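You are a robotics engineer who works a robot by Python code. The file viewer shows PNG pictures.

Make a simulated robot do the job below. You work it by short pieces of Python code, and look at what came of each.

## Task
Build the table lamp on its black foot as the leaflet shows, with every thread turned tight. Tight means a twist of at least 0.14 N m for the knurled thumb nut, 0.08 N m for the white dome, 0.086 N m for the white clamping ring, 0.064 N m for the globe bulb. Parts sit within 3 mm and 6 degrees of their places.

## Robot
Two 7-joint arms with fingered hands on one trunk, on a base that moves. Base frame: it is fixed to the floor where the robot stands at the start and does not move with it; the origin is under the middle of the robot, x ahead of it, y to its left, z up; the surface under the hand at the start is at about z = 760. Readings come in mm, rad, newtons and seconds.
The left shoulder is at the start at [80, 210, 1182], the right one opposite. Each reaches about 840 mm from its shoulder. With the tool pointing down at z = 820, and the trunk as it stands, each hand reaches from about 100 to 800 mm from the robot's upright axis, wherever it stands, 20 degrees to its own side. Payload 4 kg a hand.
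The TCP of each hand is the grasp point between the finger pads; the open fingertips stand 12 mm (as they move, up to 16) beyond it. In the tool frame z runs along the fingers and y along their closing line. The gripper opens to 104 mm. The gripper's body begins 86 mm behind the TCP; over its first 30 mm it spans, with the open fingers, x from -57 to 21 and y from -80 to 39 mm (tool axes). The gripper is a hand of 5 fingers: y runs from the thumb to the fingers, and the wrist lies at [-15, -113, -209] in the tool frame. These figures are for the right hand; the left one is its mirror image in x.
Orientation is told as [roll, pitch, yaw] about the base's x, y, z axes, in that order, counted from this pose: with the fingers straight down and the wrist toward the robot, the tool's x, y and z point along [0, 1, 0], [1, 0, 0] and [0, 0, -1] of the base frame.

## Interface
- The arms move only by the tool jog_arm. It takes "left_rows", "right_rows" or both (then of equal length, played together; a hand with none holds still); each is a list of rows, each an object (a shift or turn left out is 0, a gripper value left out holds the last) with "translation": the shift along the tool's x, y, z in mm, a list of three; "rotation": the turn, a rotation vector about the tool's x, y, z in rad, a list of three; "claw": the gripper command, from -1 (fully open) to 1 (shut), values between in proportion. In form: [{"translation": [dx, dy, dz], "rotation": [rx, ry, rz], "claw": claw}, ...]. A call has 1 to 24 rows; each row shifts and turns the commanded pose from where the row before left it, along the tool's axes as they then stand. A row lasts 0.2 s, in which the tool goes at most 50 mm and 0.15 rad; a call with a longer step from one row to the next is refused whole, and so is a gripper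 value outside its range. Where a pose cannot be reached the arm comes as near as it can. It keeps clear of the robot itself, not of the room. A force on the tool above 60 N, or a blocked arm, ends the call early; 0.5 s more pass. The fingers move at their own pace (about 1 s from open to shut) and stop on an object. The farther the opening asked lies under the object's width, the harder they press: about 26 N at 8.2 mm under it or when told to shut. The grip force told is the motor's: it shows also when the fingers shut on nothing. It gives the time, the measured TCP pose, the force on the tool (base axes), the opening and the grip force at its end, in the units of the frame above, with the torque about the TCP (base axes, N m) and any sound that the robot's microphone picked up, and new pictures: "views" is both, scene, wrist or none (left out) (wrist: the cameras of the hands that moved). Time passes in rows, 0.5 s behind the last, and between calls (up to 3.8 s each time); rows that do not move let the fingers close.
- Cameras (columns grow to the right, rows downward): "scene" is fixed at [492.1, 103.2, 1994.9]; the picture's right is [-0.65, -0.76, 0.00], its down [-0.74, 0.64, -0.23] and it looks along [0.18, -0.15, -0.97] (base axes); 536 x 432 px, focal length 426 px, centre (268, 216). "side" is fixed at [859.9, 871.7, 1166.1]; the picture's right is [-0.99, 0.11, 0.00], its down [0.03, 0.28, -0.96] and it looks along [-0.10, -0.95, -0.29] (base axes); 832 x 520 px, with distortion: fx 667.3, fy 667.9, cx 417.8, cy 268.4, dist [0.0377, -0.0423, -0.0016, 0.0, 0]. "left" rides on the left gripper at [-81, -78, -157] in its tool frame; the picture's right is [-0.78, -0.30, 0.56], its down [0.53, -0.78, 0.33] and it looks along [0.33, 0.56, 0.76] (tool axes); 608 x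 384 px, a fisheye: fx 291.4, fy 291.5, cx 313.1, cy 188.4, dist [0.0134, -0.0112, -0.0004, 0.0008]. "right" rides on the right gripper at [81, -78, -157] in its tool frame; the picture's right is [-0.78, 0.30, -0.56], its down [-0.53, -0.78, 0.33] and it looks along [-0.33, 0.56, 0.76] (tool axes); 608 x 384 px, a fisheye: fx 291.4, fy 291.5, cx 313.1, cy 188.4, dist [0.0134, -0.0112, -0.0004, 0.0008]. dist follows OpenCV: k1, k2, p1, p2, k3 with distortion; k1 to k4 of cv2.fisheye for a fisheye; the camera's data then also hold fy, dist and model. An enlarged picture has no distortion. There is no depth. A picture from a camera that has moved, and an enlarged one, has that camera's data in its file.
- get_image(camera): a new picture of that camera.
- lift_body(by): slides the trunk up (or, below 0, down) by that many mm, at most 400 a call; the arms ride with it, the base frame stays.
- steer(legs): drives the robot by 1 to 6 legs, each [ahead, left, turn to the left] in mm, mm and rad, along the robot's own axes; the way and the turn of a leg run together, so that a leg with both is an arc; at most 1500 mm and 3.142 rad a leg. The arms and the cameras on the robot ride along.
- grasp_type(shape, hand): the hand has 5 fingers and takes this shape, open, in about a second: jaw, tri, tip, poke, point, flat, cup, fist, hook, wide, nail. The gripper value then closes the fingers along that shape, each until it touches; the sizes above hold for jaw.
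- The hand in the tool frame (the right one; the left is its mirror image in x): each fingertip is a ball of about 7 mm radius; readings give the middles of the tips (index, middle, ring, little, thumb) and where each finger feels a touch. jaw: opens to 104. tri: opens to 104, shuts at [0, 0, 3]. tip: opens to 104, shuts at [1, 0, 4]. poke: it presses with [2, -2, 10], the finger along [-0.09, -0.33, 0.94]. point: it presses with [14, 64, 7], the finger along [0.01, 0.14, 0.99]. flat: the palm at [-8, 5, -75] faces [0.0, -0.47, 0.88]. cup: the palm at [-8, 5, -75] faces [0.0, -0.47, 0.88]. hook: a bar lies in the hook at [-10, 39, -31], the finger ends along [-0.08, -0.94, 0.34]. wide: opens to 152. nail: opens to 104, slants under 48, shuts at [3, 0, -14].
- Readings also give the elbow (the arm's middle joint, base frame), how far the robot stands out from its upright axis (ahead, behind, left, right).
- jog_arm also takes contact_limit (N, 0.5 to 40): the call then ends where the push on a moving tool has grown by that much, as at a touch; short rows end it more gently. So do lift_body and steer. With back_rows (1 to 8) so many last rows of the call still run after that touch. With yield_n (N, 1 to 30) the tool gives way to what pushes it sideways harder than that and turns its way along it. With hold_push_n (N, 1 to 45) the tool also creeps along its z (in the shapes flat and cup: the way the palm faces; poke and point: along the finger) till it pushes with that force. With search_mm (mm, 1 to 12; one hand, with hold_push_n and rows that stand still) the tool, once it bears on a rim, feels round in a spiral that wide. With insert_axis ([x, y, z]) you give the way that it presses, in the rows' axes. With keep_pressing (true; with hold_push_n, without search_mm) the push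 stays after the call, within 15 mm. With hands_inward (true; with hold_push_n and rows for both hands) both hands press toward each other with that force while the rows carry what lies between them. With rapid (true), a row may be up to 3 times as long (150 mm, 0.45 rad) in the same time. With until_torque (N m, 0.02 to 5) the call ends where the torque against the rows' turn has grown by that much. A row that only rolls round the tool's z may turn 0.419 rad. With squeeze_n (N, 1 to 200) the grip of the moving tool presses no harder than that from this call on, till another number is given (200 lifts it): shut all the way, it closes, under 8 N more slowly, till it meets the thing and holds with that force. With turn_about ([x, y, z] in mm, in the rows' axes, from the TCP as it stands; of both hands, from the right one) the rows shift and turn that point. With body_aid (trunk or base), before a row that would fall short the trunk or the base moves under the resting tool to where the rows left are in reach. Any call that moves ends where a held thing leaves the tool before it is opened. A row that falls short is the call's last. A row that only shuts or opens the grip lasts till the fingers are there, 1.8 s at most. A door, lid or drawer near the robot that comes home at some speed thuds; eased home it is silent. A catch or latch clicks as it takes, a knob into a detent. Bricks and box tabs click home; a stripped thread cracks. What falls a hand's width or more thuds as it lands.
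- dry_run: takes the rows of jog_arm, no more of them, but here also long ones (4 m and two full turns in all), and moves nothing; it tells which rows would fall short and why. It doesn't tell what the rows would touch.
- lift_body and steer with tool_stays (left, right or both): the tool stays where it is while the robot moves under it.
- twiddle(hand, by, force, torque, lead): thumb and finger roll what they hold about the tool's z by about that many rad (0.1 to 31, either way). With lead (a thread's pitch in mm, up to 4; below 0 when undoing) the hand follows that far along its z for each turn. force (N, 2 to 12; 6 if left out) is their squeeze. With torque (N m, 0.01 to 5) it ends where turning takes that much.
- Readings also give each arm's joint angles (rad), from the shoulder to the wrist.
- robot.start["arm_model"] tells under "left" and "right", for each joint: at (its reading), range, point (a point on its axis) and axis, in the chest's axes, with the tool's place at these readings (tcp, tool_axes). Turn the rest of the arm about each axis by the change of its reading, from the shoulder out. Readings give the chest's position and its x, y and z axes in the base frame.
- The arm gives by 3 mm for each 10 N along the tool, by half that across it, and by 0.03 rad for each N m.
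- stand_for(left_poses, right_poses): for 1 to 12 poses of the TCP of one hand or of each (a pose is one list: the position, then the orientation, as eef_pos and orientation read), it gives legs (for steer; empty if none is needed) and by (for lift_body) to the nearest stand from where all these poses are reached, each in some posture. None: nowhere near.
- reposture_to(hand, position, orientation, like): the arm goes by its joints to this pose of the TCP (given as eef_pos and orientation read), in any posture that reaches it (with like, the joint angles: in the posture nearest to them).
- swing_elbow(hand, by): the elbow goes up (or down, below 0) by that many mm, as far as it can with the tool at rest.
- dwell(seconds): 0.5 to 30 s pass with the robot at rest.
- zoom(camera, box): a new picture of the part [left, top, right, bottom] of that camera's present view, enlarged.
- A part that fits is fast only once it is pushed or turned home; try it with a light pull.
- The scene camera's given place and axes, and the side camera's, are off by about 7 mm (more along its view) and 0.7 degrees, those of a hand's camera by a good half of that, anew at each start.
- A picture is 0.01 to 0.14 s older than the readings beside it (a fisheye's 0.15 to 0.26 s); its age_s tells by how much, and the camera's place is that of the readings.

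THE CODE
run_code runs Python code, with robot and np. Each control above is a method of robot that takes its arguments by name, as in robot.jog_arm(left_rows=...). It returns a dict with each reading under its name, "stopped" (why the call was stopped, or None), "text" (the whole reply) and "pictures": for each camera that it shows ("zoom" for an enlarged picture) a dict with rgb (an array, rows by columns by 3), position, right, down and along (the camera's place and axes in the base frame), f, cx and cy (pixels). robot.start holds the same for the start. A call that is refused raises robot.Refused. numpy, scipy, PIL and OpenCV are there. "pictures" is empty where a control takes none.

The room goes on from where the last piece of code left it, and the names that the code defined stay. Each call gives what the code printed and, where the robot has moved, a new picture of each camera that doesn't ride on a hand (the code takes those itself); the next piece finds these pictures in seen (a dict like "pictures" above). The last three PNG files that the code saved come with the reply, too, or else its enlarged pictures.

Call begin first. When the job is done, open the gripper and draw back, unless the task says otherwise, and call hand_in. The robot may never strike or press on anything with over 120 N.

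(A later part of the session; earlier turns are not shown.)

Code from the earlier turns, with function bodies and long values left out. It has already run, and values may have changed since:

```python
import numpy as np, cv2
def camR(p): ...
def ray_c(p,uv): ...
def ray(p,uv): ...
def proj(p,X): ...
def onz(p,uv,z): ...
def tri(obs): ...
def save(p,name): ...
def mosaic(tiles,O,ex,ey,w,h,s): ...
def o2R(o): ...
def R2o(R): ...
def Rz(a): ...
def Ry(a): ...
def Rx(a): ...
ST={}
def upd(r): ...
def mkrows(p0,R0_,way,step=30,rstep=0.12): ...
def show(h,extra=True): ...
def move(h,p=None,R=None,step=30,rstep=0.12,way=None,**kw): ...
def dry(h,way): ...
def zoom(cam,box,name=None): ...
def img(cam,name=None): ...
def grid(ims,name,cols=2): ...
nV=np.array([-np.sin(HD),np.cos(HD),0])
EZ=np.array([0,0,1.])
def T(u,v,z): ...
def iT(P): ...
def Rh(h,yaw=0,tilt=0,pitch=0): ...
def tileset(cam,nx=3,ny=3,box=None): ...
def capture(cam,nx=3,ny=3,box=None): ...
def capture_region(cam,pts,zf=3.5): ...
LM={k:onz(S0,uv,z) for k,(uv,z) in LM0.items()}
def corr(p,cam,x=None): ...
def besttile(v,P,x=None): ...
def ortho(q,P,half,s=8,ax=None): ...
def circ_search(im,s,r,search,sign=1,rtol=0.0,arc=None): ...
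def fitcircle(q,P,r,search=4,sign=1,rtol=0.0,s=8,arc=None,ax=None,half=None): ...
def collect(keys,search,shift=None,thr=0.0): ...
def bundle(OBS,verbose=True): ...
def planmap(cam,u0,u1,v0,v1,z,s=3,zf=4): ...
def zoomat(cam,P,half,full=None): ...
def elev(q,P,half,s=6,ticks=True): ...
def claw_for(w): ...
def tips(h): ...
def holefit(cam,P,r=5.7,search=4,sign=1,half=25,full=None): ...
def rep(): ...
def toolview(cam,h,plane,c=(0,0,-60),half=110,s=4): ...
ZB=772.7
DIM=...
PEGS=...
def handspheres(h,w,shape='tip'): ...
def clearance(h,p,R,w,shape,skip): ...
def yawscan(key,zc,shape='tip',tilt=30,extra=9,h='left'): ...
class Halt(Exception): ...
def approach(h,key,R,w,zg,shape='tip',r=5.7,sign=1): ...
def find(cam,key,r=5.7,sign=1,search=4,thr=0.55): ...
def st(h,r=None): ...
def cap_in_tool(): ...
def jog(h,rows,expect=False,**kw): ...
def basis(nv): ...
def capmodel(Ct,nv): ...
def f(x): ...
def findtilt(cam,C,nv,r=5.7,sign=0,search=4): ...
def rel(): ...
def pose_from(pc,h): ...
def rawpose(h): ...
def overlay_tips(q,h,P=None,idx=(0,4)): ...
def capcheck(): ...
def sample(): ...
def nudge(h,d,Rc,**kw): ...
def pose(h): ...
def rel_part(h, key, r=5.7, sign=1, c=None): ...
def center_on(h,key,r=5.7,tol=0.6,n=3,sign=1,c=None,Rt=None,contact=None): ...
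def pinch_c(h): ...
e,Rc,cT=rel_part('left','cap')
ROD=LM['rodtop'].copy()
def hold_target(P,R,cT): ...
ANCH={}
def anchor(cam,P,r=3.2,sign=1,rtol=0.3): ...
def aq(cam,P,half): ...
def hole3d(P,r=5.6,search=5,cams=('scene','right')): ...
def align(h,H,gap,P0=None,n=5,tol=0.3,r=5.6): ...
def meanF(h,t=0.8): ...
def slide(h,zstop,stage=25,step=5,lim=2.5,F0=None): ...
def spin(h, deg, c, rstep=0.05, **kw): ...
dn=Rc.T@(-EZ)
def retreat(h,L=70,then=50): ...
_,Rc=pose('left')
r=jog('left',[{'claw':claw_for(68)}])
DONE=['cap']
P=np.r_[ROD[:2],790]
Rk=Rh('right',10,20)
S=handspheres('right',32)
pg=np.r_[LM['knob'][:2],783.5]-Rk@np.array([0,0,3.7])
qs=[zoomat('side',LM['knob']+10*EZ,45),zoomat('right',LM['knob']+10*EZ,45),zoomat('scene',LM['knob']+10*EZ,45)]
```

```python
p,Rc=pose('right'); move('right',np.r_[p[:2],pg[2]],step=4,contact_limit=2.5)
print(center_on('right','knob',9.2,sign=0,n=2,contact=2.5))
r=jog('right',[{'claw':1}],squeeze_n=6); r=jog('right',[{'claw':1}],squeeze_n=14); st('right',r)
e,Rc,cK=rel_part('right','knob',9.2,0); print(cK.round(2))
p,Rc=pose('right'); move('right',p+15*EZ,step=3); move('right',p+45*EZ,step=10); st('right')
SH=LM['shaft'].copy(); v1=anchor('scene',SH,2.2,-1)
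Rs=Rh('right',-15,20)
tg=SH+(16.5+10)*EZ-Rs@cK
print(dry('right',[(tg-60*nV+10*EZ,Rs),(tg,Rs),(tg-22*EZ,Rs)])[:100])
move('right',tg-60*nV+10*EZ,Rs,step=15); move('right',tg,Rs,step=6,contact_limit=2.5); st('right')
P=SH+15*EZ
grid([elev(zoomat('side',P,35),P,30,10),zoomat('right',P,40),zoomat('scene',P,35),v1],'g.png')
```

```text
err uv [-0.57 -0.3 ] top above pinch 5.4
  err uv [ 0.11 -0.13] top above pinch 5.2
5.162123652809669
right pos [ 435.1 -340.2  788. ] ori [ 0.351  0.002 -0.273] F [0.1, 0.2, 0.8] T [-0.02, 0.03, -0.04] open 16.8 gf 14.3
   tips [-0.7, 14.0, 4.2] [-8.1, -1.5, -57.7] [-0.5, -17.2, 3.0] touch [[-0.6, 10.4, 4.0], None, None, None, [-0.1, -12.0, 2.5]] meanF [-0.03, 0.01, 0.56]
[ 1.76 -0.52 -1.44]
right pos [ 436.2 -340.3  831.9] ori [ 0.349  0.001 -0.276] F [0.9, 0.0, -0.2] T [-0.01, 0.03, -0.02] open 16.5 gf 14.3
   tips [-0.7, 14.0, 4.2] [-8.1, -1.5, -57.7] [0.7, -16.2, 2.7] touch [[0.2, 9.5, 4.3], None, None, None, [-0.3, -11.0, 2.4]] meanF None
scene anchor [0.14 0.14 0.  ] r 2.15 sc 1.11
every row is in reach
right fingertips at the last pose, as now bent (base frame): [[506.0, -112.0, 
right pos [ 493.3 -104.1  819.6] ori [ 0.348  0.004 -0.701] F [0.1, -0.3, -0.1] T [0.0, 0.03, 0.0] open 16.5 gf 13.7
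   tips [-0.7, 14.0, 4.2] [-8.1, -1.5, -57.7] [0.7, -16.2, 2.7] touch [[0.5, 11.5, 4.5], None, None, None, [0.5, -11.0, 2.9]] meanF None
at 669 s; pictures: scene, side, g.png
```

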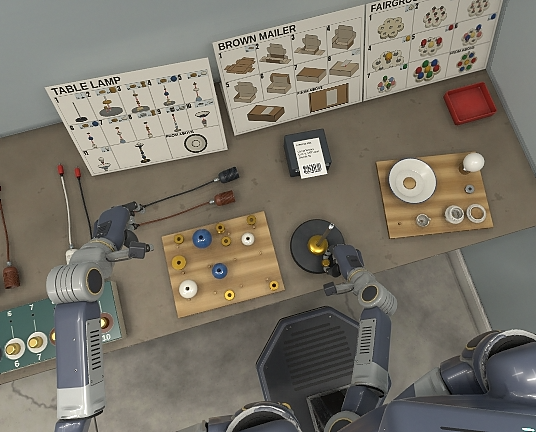

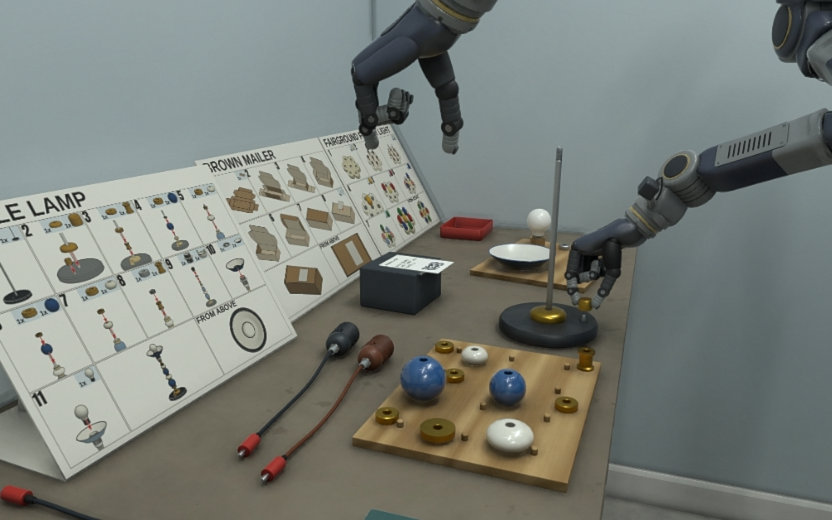

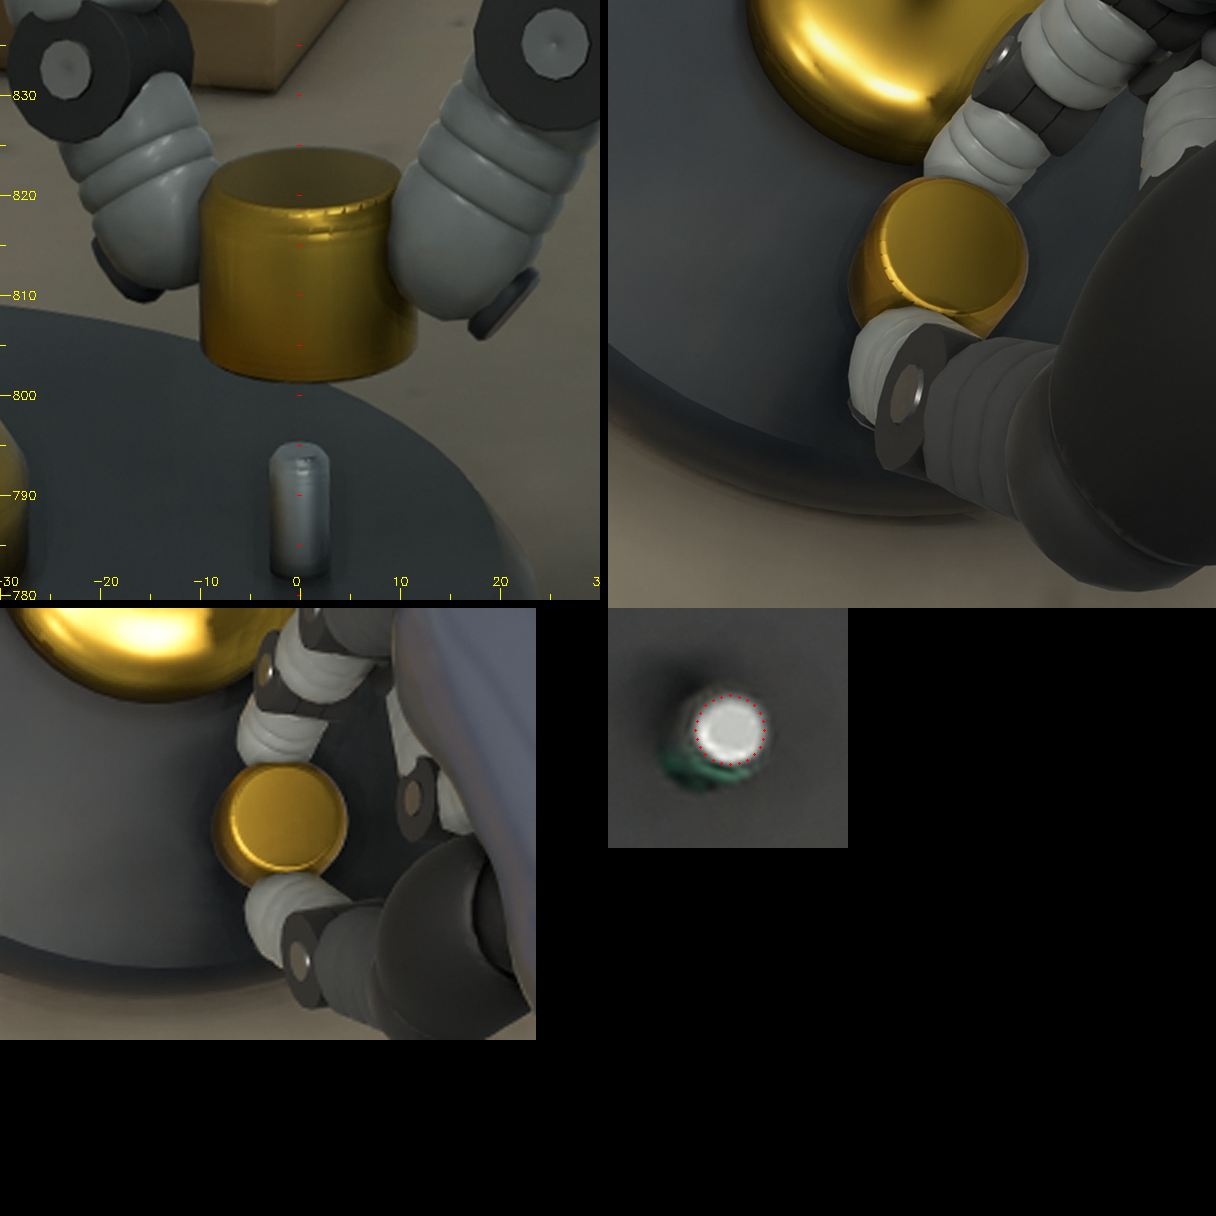

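```python
q=zoomat('side',SH,20); ANCH['side']=(np.zeros(3),q['position'].copy(),camR(q))
def align(h,H,gap,P0=None,n=6,tol=0.3,r=5.6,base=None,cams=('scene','right'),emax=0.8):
    base=ROD if base is None else base
    _,Rc=pose(h); P=base+(H+gap)*EZ if P0 is None else P0
    for i in range(n+1):
        X,scs,e,vs=hole3d(P,r,cams=cams); d=base+(H+gap)*EZ-X
        print('  off',iT(-d).round(2),scs,e)
        if min(scs)<0.55 or e>emax: grid(vs,'bad.png'); raise Halt('hole not seen well')
        if (np.linalg.norm(d[:2])<tol and abs(d[2])<1.5) or i==n: return X
        if np.linalg.norm(d[:2])<1.5: d[:2]*=0.7
        if abs(d[2])<1: d[2]=0
        nudge(h,d,Rc,contact_limit=2); P=base+(H+gap)*EZ
X=align('right',16.5,2.5,SH+27*EZ,r=9.3,base=SH,cams=('scene','side'))
_,Rc=pose('right'); dn=Rc.T@(-EZ)
r=jog('right',[{'translation':list(dn*0.8)}]*20,contact_limit=2.5,expect=True); st('right',r); print(r['text'][-300:])
print(meanF('right'))
X,scs,e,vs=hole3d(SH+10*EZ,9.3,cams=('scene','side'),search=6); print(iT(X-SH).round(2),scs,e)
P=SH+5*EZ
grid([elev(zoomat('side',P,35),P,30,10),zoomat('right',P,40)],'g.png')
```

```text
off [-0.49 -1.89  7.59] [0.99, 0.74] 0.06
  off [-0.63  0.14  0.31] [1.0, 0.76] 0.18
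  off [-0.51 -1.02 -0.56] [1.05, 0.75] 0.19
  off [ 1.06 -0.23 -0.6 ] [1.02, 0.75] 0.07
  off [-0.02  1.34 -0.21] [0.99, 0.75] 0.14
  off [ 0.05 -0.64 -0.17] [1.02, 0.75] 0.17
  off [-0.1  -0.69 -0.5 ] [1.06, 0.75] 0.16
STOPPED: stopped in row 17 (right hand): the force on the tool changed by as much as was asked; the commanded pose now 
right pos [ 496.  -103.3  798.5] ori [ 0.346  0.006 -0.703] F [-1.2, -1.1, 0.5] T [-0.03, 0.01, 0.01] open 16.2 gf 13.8
   tips [0.4, 15.1, 4.0] [-8.1, -1.5, -57.7] [1.2, -15.9, 2.8] touch [[-0.4, 10.7, 4.1], None, None, None, [1.1, -11.1, 2.5]] meanF None
5.0, 291.0]
chest position: [183.0, 94.7, 1232.3]
chest axes: [[0.903, -0.4297, -0.0014], [0.4297, 0.903, -0.0016], [0.002, 0.0009, 1.0]]
stopped in row 17 (right hand): the force on the tool changed by as much as was asked; the commanded pose now lies on the row's line, as far along as the tool got
[-1.3  -0.52 -0.33]
[ 1.33  1.73 12.75] [1.02, 0.22] 1.25
at 677 s; pictures: scene, side, g.png
```

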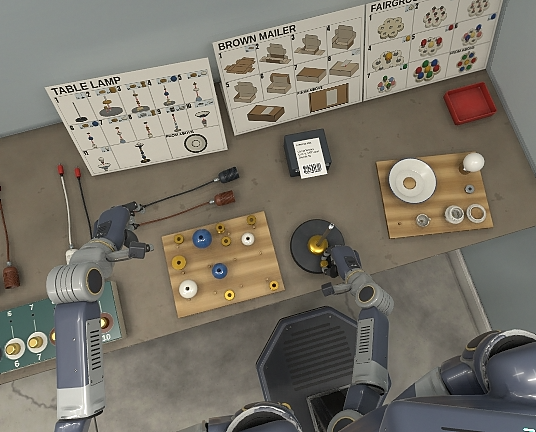

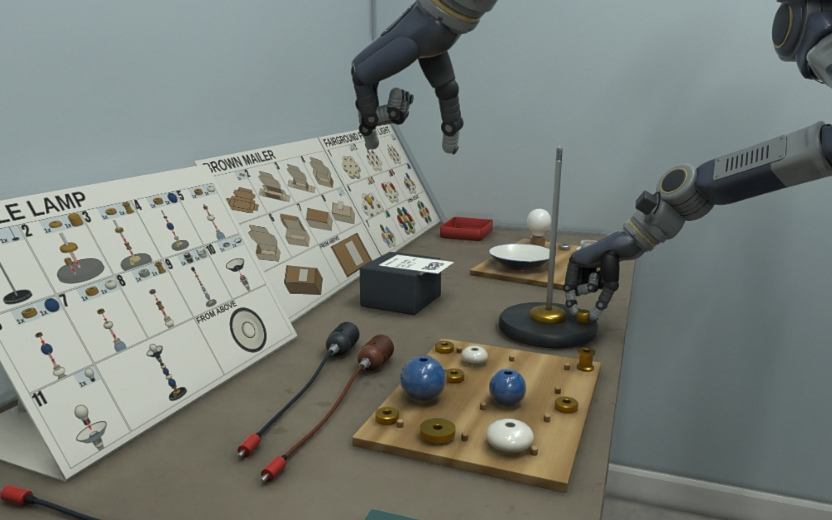

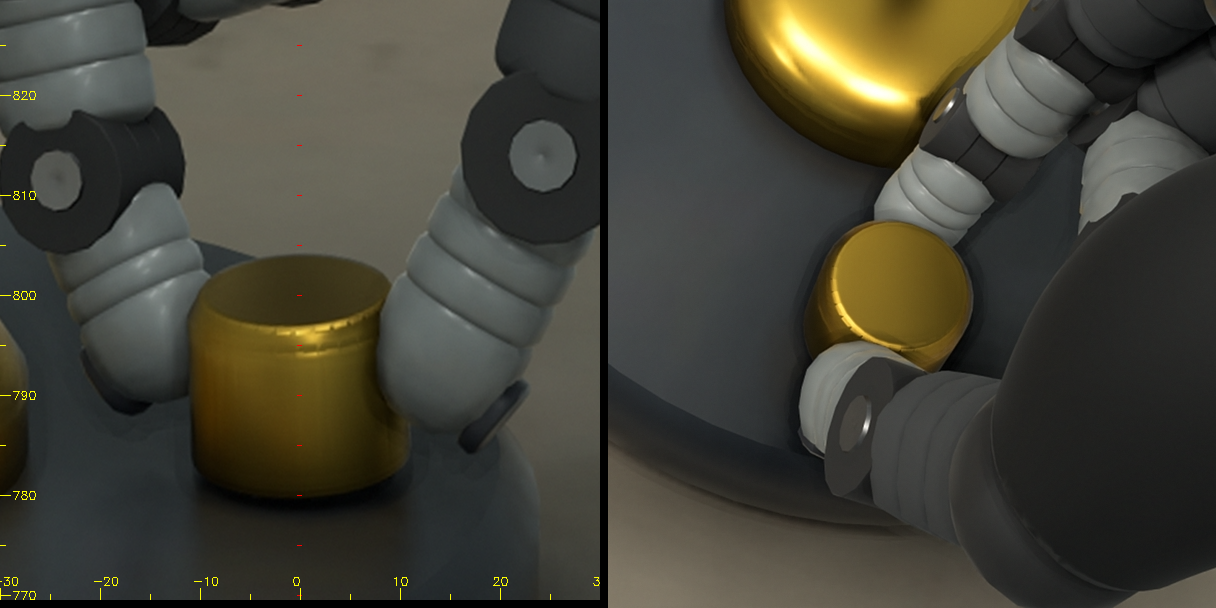

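```python
_,Rc=pose('right'); nudge('right',0.4*np.array([-1.3,-0.5,0]),Rc); dn=Rc.T@(-EZ)
ims=[]
for f in [4,10]:
    r=jog('right',[{}]*8,hold_push_n=f,insert_axis=[float(t) for t in dn],expect=True); st('right',r); print([l for l in r['text'].split('\n') if 'sound' in l or 'click' in l or 'push' in l])
    ims.append(elev(zoomat('side',P,35),P,30,10))
grid(ims,'g.png')
```

```text
right pos [ 494.9 -104.1  797.9] ori [ 0.348  0.002 -0.703] F [0.5, -0.9, 3.8] T [0.03, 0.0, 0.02] open 15.2 gf 14.2
   tips [-0.2, 13.8, 3.5] [-8.1, -1.5, -57.7] [-0.5, -16.2, 3.1] touch [[0.0, 10.8, 3.7], None, None, None, [0.5, -11.0, 2.9]] meanF [0.25, -0.94, 3.31]
[]
right pos [ 494.6 -103.4  797. ] ori [ 0.351  0.    -0.704] F [0.4, -0.9, 9.1] T [-0.02, -0.03, 0.01] open 15.3 gf 14.4
   tips [-0.2, 13.8, 3.5] [-8.1, -1.5, -57.7] [-0.5, -16.2, 3.1] touch [[-0.3, 11.0, 3.9], None, None, None, [0.5, -10.7, 3.1]] meanF [-0.07, -0.39, 8.22]
[]
at 681 s; pictures: scene, side, g.png
```

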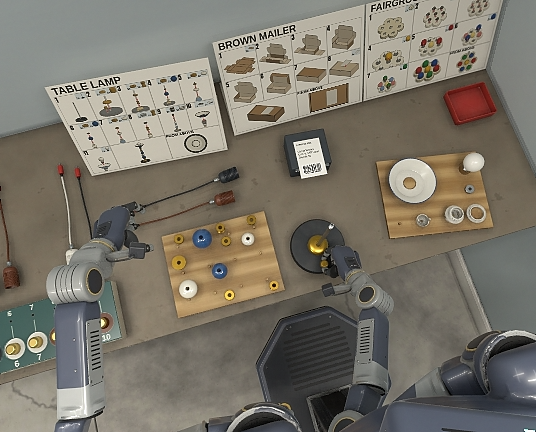

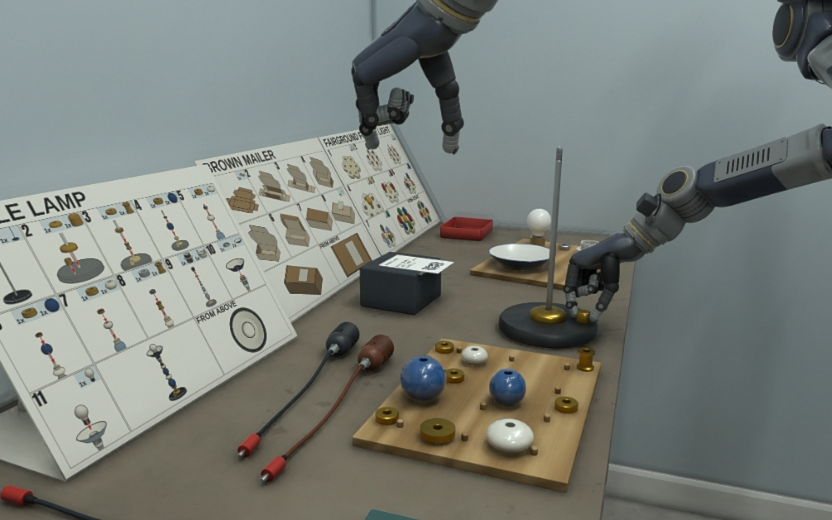

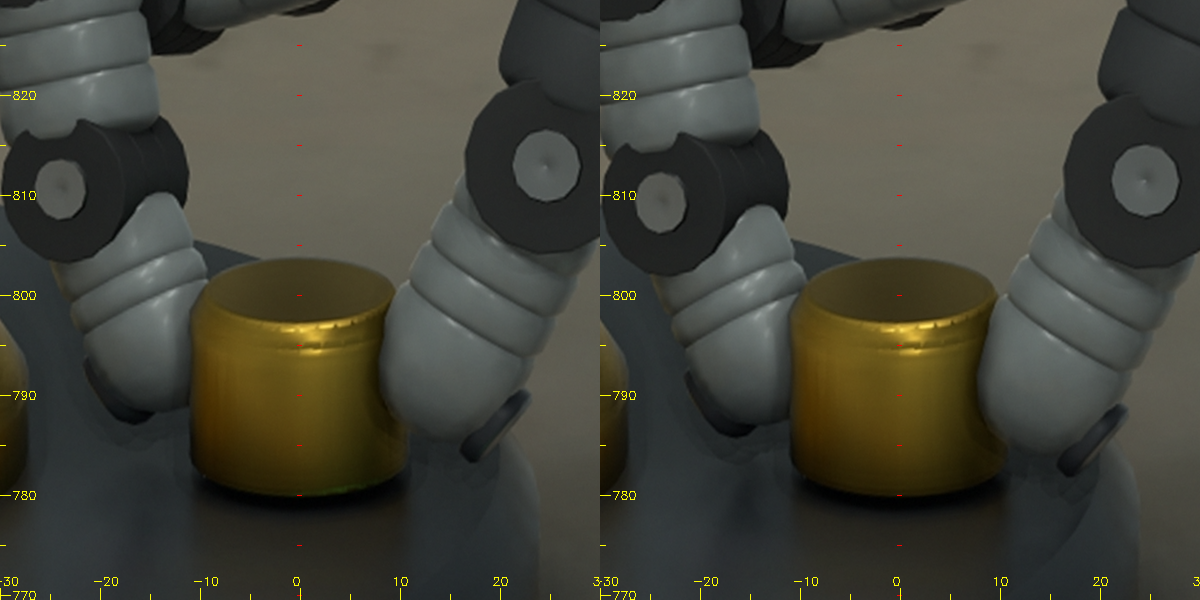

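```python
_,Rc=pose('right'); up=Rc.T@EZ
for i in range(7):
    r=jog('right',[{'translation':list(up*0.9)}]+[{}]*4); F=r['right_mean force']
    X,scs,e,vs=hole3d(np.r_[SH[:2],801],9.3,cams=('scene','side'),search=5); print(F,iT(X).round(2),scs)
    if F[2]<-3 or X[2]>802.3: break
grid([elev(zoomat('side',P,35),P,30,10)],'g.png',1)
```

```text
[-0.77, -0.51, 7.5] [491.69 121.11 800.68] [1.06, 0.72]
[-0.15, -1.0, 5.67] [491.69 121.11 800.68] [1.05, 0.72]
[0.01, -1.03, 5.52] [491.69 121.11 800.68] [1.05, 0.72]
[0.14, -0.8, 3.41] [491.63 121.1  800.67] [1.05, 0.71]
[0.82, -1.16, 1.97] [491.41 121.07 800.57] [1.04, 0.72]
[0.95, -1.0, 1.71] [491.41 121.07 800.57] [1.04, 0.72]
[1.14, -1.55, -0.39] [491.45 121.07 800.57] [1.03, 0.73]
at 689 s; pictures: scene, side, g.png
```

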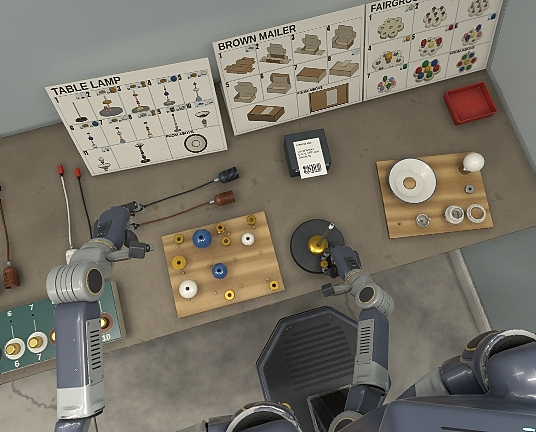

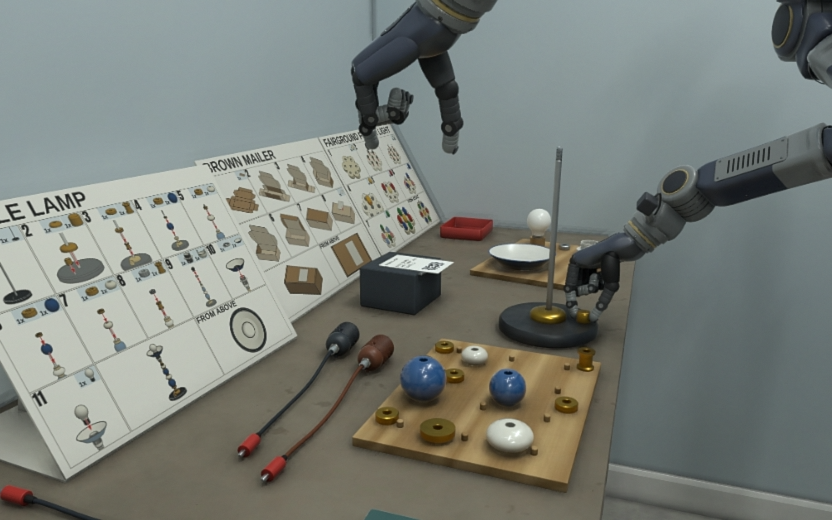

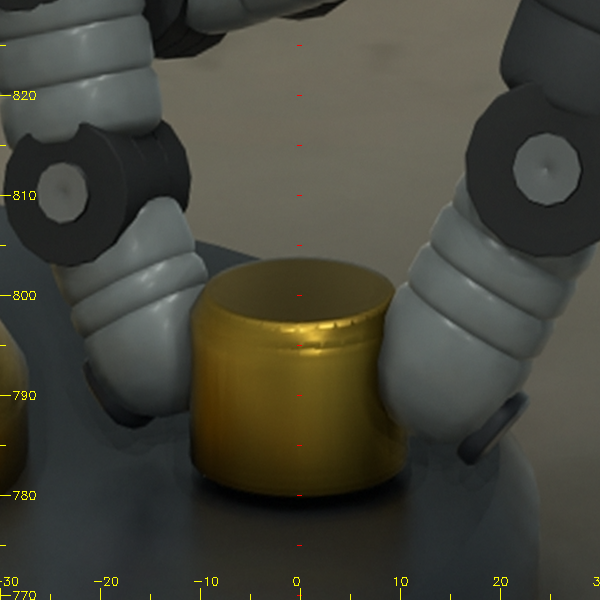

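```python
nudge('right',np.array([0.6,-0.8,0]),Rc)
for i in range(5):
    r=jog('right',[{'translation':list(up*0.8)}]+[{}]*4); F=r['right_mean force']
    X,scs,e,vs=hole3d(np.r_[SH[:2],801],9.3,cams=('scene','side'),search=5); print(F,iT(X).round(2),scs)
    if F[2]<-2.6 or X[2]>802: break
```

```text
[-1.32, 0.2, -1.55] [491.65 121.14 800.67] [1.02, 0.74]
[-1.65, 0.8, -3.96] [491.71 121.1  800.65] [1.02, 0.74]
at 691 s; pictures: scene, side, 1078_zoom.png, 1081_zoom.png, 1083_zoom.png
```

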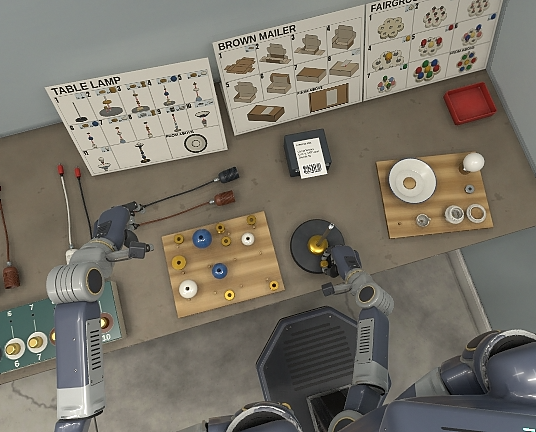

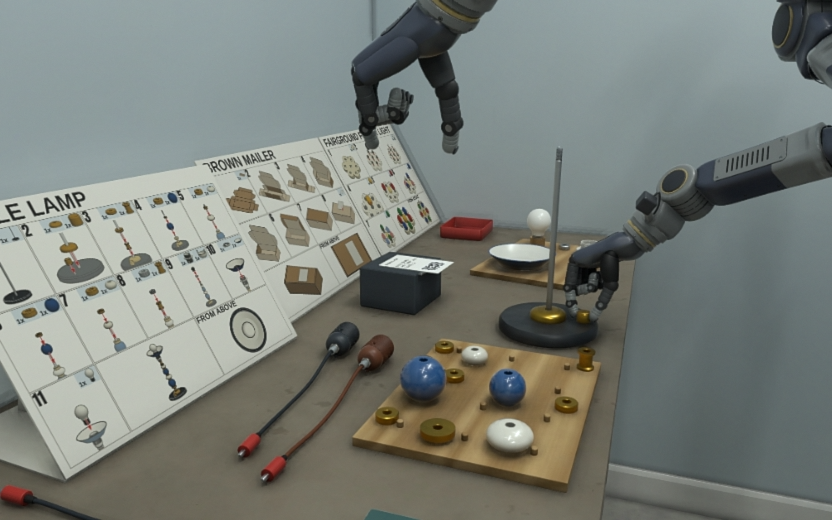

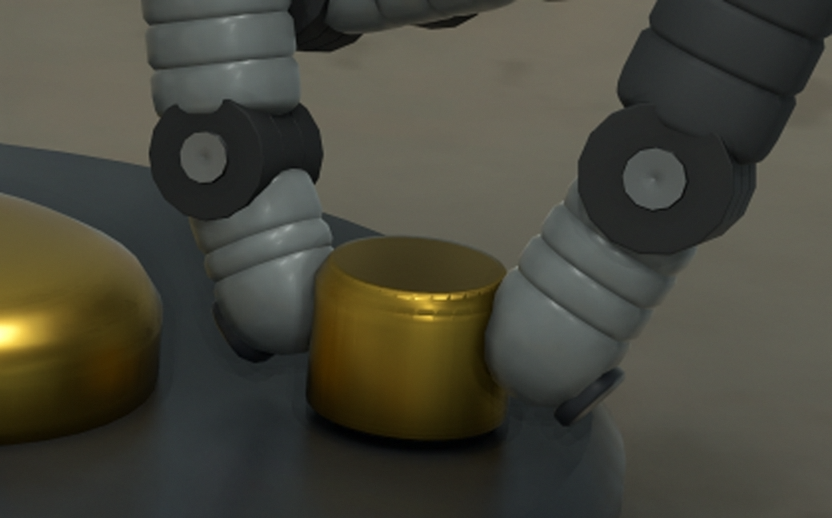

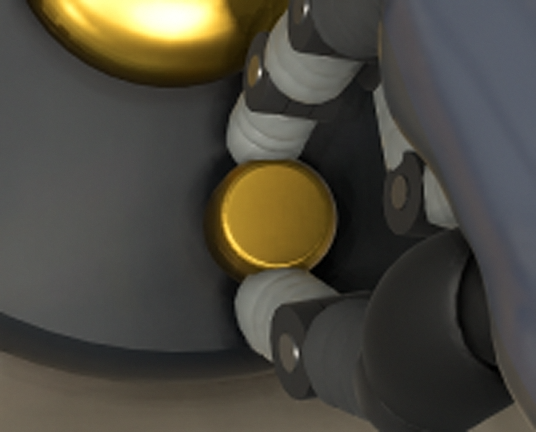

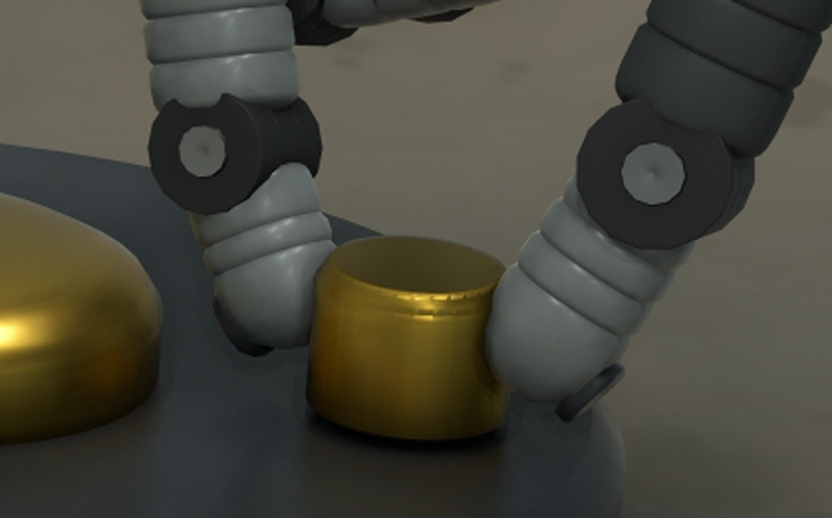

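```python
nudge('right',-1.5*EZ+np.array([-0.4,0.2,0]),Rc); jog('right',[{'claw':claw_for(34)}])
p,Rc=pose('right'); move('right',p+25*EZ-6*nV,step=5,contact_limit=3); move('right',p+90*EZ-140*nV,step=20)
move('right',way=[(T(500,-60,1000),Rh('right',10,30)),(T(480,-30,1080),Rh('right',35,35))]); DONE.append('knob')
HELD={}
def pick(key,yaw,hc,w,shape='tip',sq=14,tilt=30,h='left',press=0,extra=9,r=5.7,sign=1):
    R=Rh(h,yaw,tilt)
    if ST[h+'_shape']!=shape: upd(robot.grasp_type(shape=shape,hand=h))
    jog(h,[{'claw':claw_for(w+extra)}],squeeze_n=200)
    c=pinch_c(h); pg=np.r_[LM[key][:2],ZB+hc]-R@c
    zt=max(LM[key][2]+20,pg[2]+15); p,_=pose(h)
    way=[(np.r_[pg[:2],max(900,min(p[2],950))],R),(np.r_[pg[:2],zt],R)]
    t=dry(h,way+[(pg,R),(pg+T(6,0,-4),R)])
    if not t.startswith('every'): raise Halt(t)
    move(h,way=way[:1],step=35,rstep=0.14); move(h,way=way[1:],step=20)
    center_on(h,key,r,sign=sign,n=2,tol=1.0)
    p,Rc=pose(h); zz=pg[2]+(3.5 if press else 0)
    move(h,np.r_[p[:2],zz],step=4,contact_limit=2.5)
    dz=center_on(h,key,r,sign=sign,n=2,tol=0.8,contact=2.5)
    _,Rc=pose(h); dn=Rc.T@(-EZ)
    if press:
        rr=jog(h,[{'translation':list(dn*0.8)}]*10,contact_limit=2,expect=True); st(h,rr)
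        jog(h,[{}]*3,hold_push_n=press,insert_axis=[float(t) for t in dn],expect=True)
        jog(h,[{'claw':1}],squeeze_n=6,hold_push_n=press,insert_axis=[float(t) for t in dn],expect=True)
    else:
        err=dz-(LM[key][2]-ZB-hc)
        if abs(err)>1.5: nudge(h,err*EZ,Rc,contact_limit=2.5)
        jog(h,[{'claw':1}],squeeze_n=6)
    rr=jog(h,[{'claw':1}],squeeze_n=sq); st(h,rr)
    if not rr.get(h+'_touch') or rr[h+'_touch'][0] is None or rr[h+'_touch'][4] is None: raise Halt('no touch')
    e,Rc,ct=rel_part(h,key,r,sign); HELD.update(key=key,c=ct,n=Rc.T@EZ,r=r,h=h,w=w); print('  top in tool',ct.round(2),'top above pinch %.1f'%e[2])
    p,Rc=pose(h); move(h,p+14*EZ,step=2); heldcheck(); print('  weight',meanF(h))
def heldcheck():
    h=HELD['h']; full=img(h); p,Rc=pose_from(full,h); C=p+Rc@HELD['c']; nv=Rc@HELD['n']
    q=zoomat(h,C,30,full); X,rr,sc,vis=fitcircle(q,C,HELD['r'],4,0,ax=basis(nv)); ct=Rc.T@(X-p)
    print('   held top in tool',ct.round(2),'sc %.2f'%sc,'open',ST[h+'_opening']); return ct
yawscan('spoolB',785)
pick('spoolB',-40,12,24,extra=8)
P=LM['spoolB']+2*EZ
grid([elev(zoomat('side',P,45),P,40,7),zoomat('left',P,45)],'g.png')
```

```text
spoolB -80:17 -70:21 -60:21 -50:21 -40:18 -30:14 -20:10 -10:6 0:2 10:-1 20:-4 30:-4 40:-4 50:-1 60:3 70:7 80:11
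  err uv [-1.16  0.01] top above pinch -17.3
  err uv [-0.24 -0.19] top above pinch -17.3
  err uv [-0.15 -0.24] top above pinch 14.2
left pos [545.2  48.2 786.5] ori [-0.522  0.002 -1.142] F [-0.8, 0.4, -0.7] T [-0.02, -0.02, 0.02] open 13.1 gf 14.1
   tips [-3.3, 12.2, 4.0] [7.7, -3.4, -58.2] [1.0, -15.4, 3.5] touch [[-3.1, 7.8, 3.4], None, None, None, [-0.9, -10.1, 2.9]] meanF [0.0, 0.08, -0.01]
  top in tool [-9.67 -0.92 -7.38] top above pinch 13.9
   held top in tool [-10.58  -0.56  -6.85] sc 1.25 open 13.8
  weight [ 0.06 -0.13 -0.27]
at 713 s; pictures: scene, side, g.png
```

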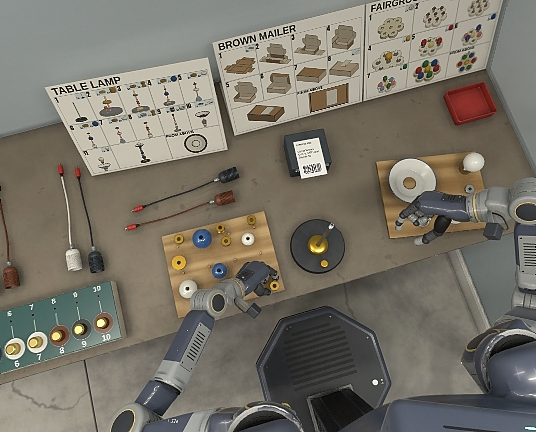

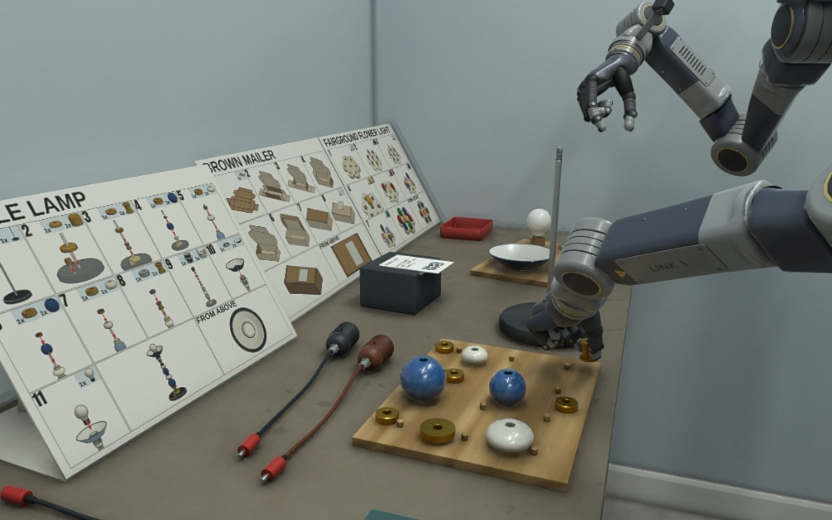

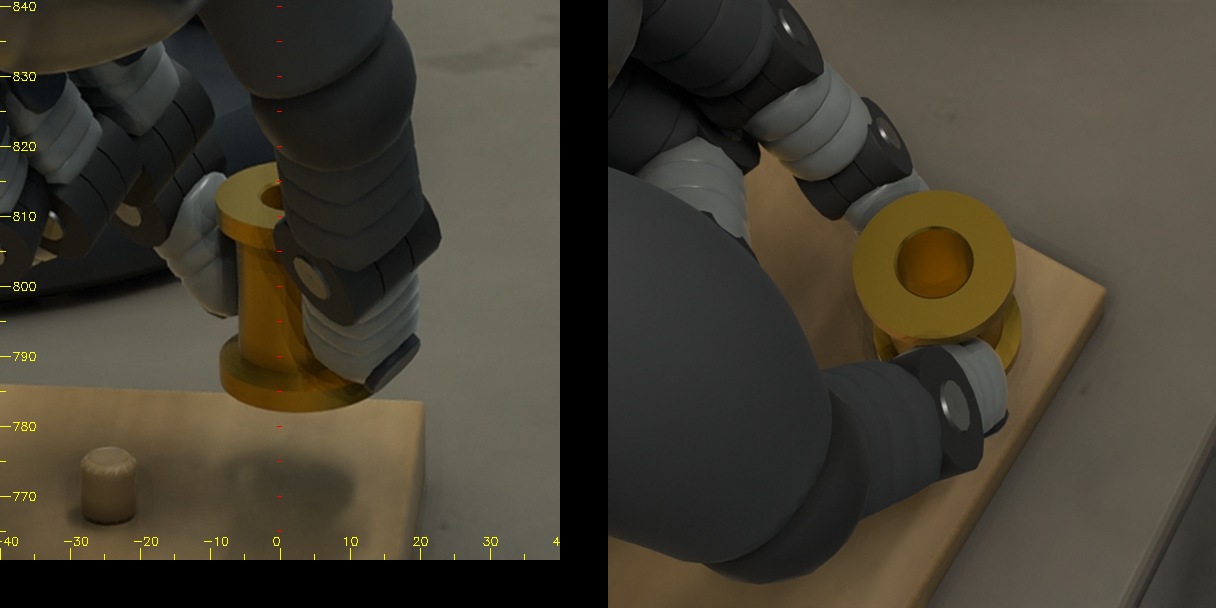

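```python
def to_rod(H,yaw=0,tilt=30,gap=9,zc=1095):
    h=HELD['h']; p,Rc=pose(h); Rr=Rh(h,yaw,tilt)
    move(h,np.r_[p[:2],max(p[2],870)],step=10)
    u,v,_=iT(p)
    move(h,way=[(T(0.5*(u+560),max(v,330),960),None),(T(560,280,zc+H-20),Rr)],step=18,rstep=0.07)
    c0=HELD['c']; ct=heldcheck()
    if np.linalg.norm(ct-c0)>3: raise Halt('moved in hand')
    HELD['c']=ct
    v1=anchor('scene',ROD); v2=anchor('right',ROD)
    move(h,ROD+(H+gap)*EZ-Rr@ct,Rr,step=14)
    X,scs,e,vs=hole3d(ROD+(H+gap)*EZ); print(iT(X-ROD).round(2),scs,e); return X
def views_rod(H,half=40):
    P=ROD+(H/2)*EZ
    grid([elev(aq('right',P,half*1.2),P,half,300/half),elev(zoomat('side',P,half*1.2),P,half,300/half),zoomat('left',P+H/2*EZ,45)],'g.png',3)
X=to_rod(26); X=align('left',26,3,X); views_rod(26,30)
```

```text
held top in tool [-11.01  -0.38  -6.61] sc 1.23 open 12.9
scene anchor [0.1  0.34 0.  ] r 3.25 sc 1.30
right anchor [ 0.3  -0.38  0.  ] r 3.15 sc 1.34
   (right cam reading moved 1.08)
[ 0.6  -1.85 36.76] [1.15, 1.17] 0.28
   (right cam reading moved 1.08)
  off [ 0.66 -1.71  7.64] [1.13, 1.17] 0.28
   (right cam reading moved 0.71)
  off [ 0.85 -0.    2.  ] [1.15, 1.16] 0.43
   (right cam reading moved 0.81)
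  off [ 0.64  0.29 -2.83] [1.25, 1.18] 0.27
   (right cam reading moved 0.81)
  off [-0.22  0.4  -0.7 ] [1.27, 1.18] 0.08
   (right cam reading moved 0.81)
  off [-0.71  0.39 -0.1 ] [1.26, 1.19] 0.07
   (right cam reading moved 0.81)
  off [-0.06 -0.18  0.23] [1.2, 1.17] 0.75
   (right cam reading moved 0.81)
at 725 s; pictures: scene, side, g.png
```

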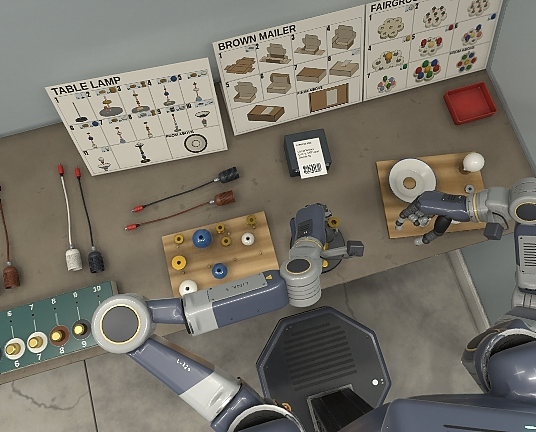

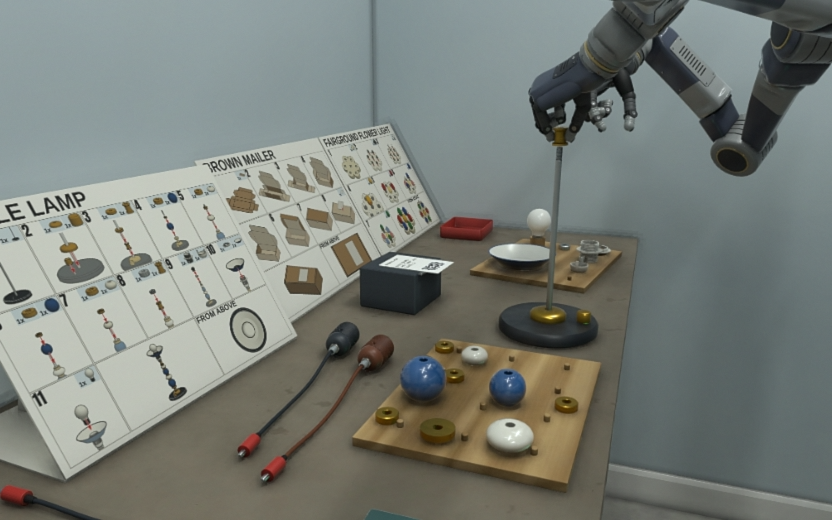

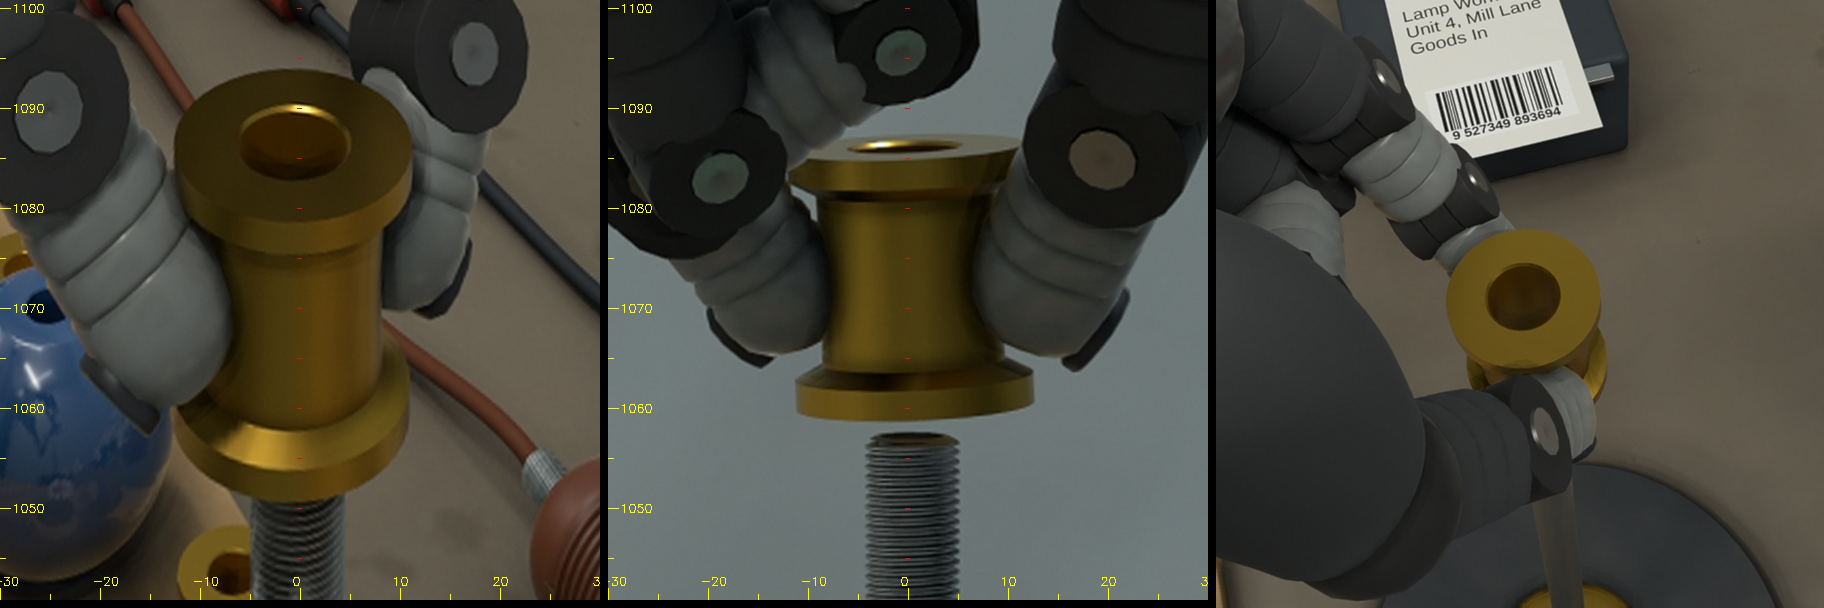

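```python
def enter(h,L=12,lim=1.8):
    _,Rc=pose(h); dn=Rc.T@(-EZ)
    r=jog(h,[{'translation':list(dn*1.0)}]*int(L),contact_limit=lim,expect=True); F=meanF(h); print('  entered?',r['stopped'] is None,iT(F).round(2))
    return r['stopped'] is None
def seat(h,ztop_final,lim=2.0):
    # ztop_final: height of the held part's top when seated
    _,Rc=pose(h); zt=ztop_final-(Rc@HELD['c'])[2]
    slide(h,zt+7,stage=40,step=5)
    _,Rc=pose(h); dn=Rc.T@(-EZ)
    r=jog(h,[{'translation':list(dn*1.0)}]*12,contact_limit=lim,expect=True)
    p,Rc=pose(h); print('  top at %.1f, expected %.1f'%((p+Rc@HELD['c'])[2],ztop_final),iT(meanF(h)).round(2))
    if not r['stopped'] or abs((p+Rc@HELD['c'])[2]-ztop_final)>3.5: raise Halt('not seated as expected')
def release(h,w):
    r=jog(h,[{'claw':claw_for(w)}]); retreat(h); DONE.append(HELD['key'])
STACK=797.3
if enter('left',14):
    slide('left',1020,stage=12,step=2.5)
    seat('left',STACK+26)
    P=np.r_[ROD[:2],STACK+13]
    grid([elev(zoomat('side',P,50),P,40,7),zoomat('left',P,45)],'g.png')
```

```text
entered? True [ 0.09 -0.21 -0.42]
  z 1047 F uvz [ 0.14  0.19 -0.23] elbow [ 451.  542. 1250.]
  z 1034 F uvz [0.92 0.66 0.27] elbow [ 451.  544. 1246.]
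  z 1022 F uvz [ 0.23 -0.02  0.22] elbow [ 452.  544. 1238.]
  z 1020 F uvz [0.01 0.99 0.16] elbow [ 448.  541. 1239.]
  z 980 F uvz [ 0.6   0.71 -1.03] elbow [ 450.  543. 1202.]
  z 940 F uvz [ 0.12  1.56 -0.34] elbow [ 443.  539. 1177.]
STOPPED: stopped in row 6 (left hand): the force on the tool changed by as much as was asked; the commanded pose now li
  z 918 F uvz [-0.05  1.61 -1.42] elbow [ 440.  541. 1160.]
  z 878 F uvz [0.63 0.46 0.12] elbow [ 432.  535. 1133.]
  z 839 F uvz [0.12 0.2  0.11] elbow [ 421.  535. 1106.]
  z 820 F uvz [ 0.09  0.03 -0.24] elbow [ 414.  530. 1094.]
STOPPED: stopped in row 11 (left hand): the force on the tool changed by as much as was asked; the commanded pose now l
  top at 822.0, expected 823.3 [ 0.58  0.88 -0.05]
at 760 s; pictures: scene, side, g.png
```

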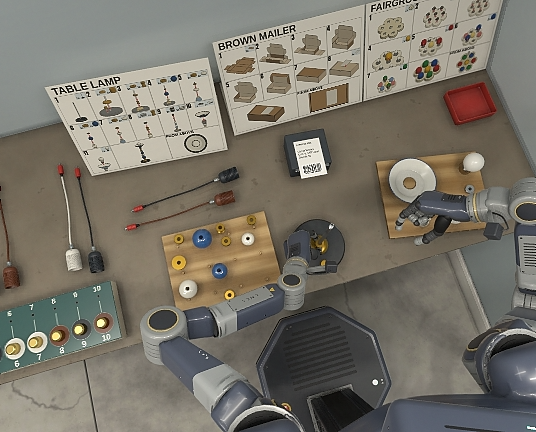

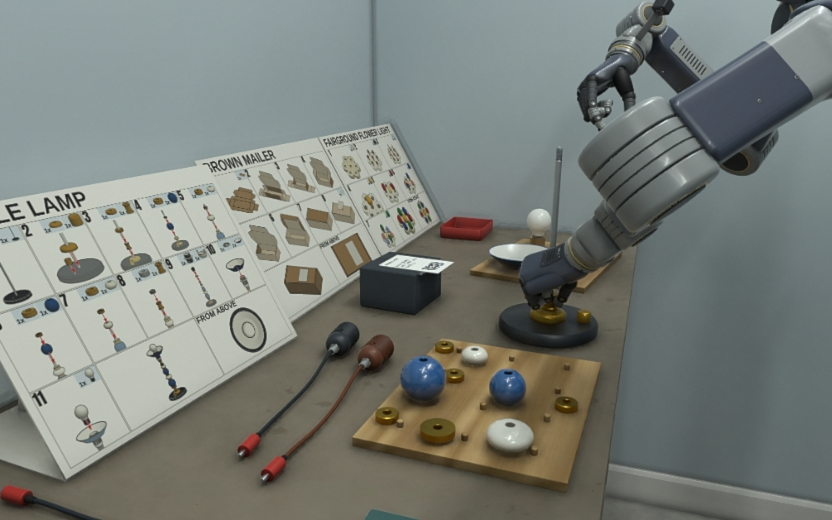

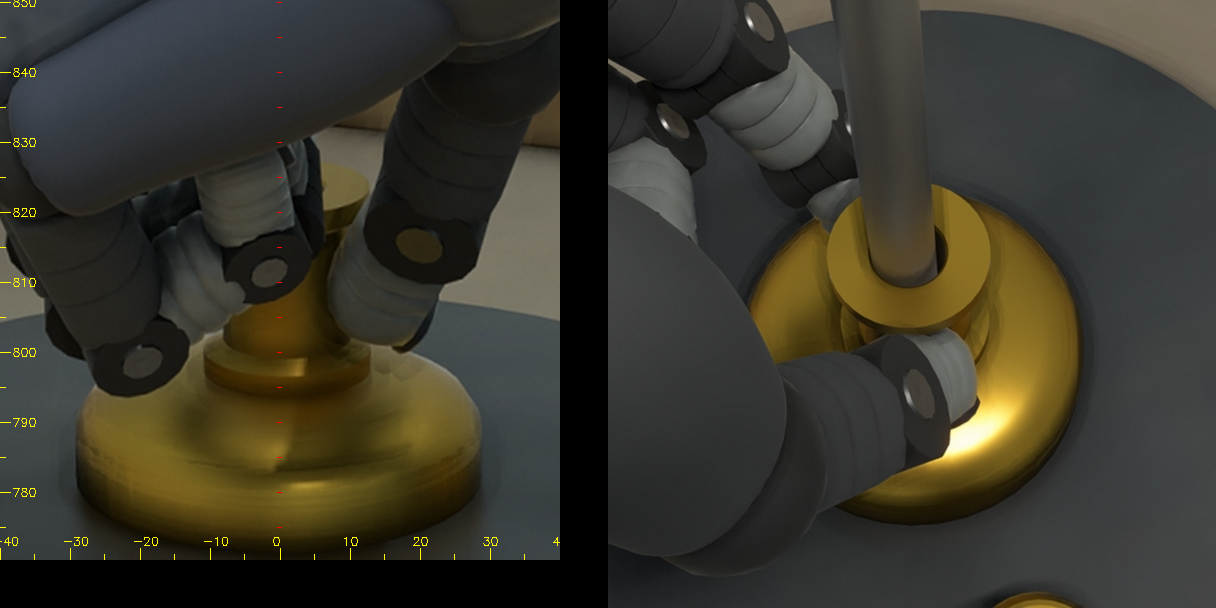

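```python
release('left',36); STACK+=26
v1=anchor('scene',ROD)
q,X,sc,vis=holefit('scene',LM['disc']); print(iT(X-LM['disc']),sc)
yawscan('disc',782)
pick('disc',-45,8.5,40,press=3)
P=LM['disc']+8*EZ
grid([elev(zoomat('side',P,45),P,40,7),zoomat('left',P,45)],'g.png')
```

```text
scene anchor [0.14 0.38 0.  ] r 3.25 sc 1.30
[-0.14 -0.1   0.  ] 1.5087810131779156
disc -80:11 -70:12 -60:13 -50:16 -40:11 -30:7 -20:4 -10:-0 0:-6 10:-7 20:-6 30:-1 40:4 50:9 60:14 70:9 80:4
  err uv [-0.44  1.06] top above pinch -15.4
  err uv [-0.45 -1.54] top above pinch -16.1
  err uv [-0.29 -1.3 ] top above pinch -16.5
  err uv [0.57 1.68] top above pinch 1.1
  err uv [0.74 0.39] top above pinch 0.6
  err uv [-0.94 -0.9 ] top above pinch 1.1
STOPPED: stopped in row 5 (left hand): the force on the tool changed by as much as was asked; the commanded pose now li
left pos [774.7 208.7 783.7] ori [-5.220e-01  1.000e-03 -1.234e+00] F [-0.1, 0.1, -0.4] T [0.01, -0.02, -0.02] open 46.9 gf 0.0
   tips [0.5, 30.8, 4.3] [7.6, -4.7, -47.0] [0.0, -32.3, 2.4] touch None meanF None
left pos [775.4 207.7 785.7] ori [-0.521  0.    -1.233] F [-0.1, 0.2, 2.1] T [0.02, -0.01, 0.01] open 34.7 gf 14.1
   tips [-0.1, 23.8, 4.1] [7.8, -3.8, -51.9] [-0.8, -24.8, 3.8] touch [[0.7, 20.1, 4.3], None, None, None, [0.3, -20.8, 3.6]] meanF [0.06, -0.31, 2.87]
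  top in tool [-3.16  0.07  2.39] top above pinch 2.2
   held top in tool [-3.18 -0.2   2.4 ] sc 1.15 open 35.5
  weight [ 0.14  0.19 -0.27]
at 780 s; pictures: scene, side, g.png
```

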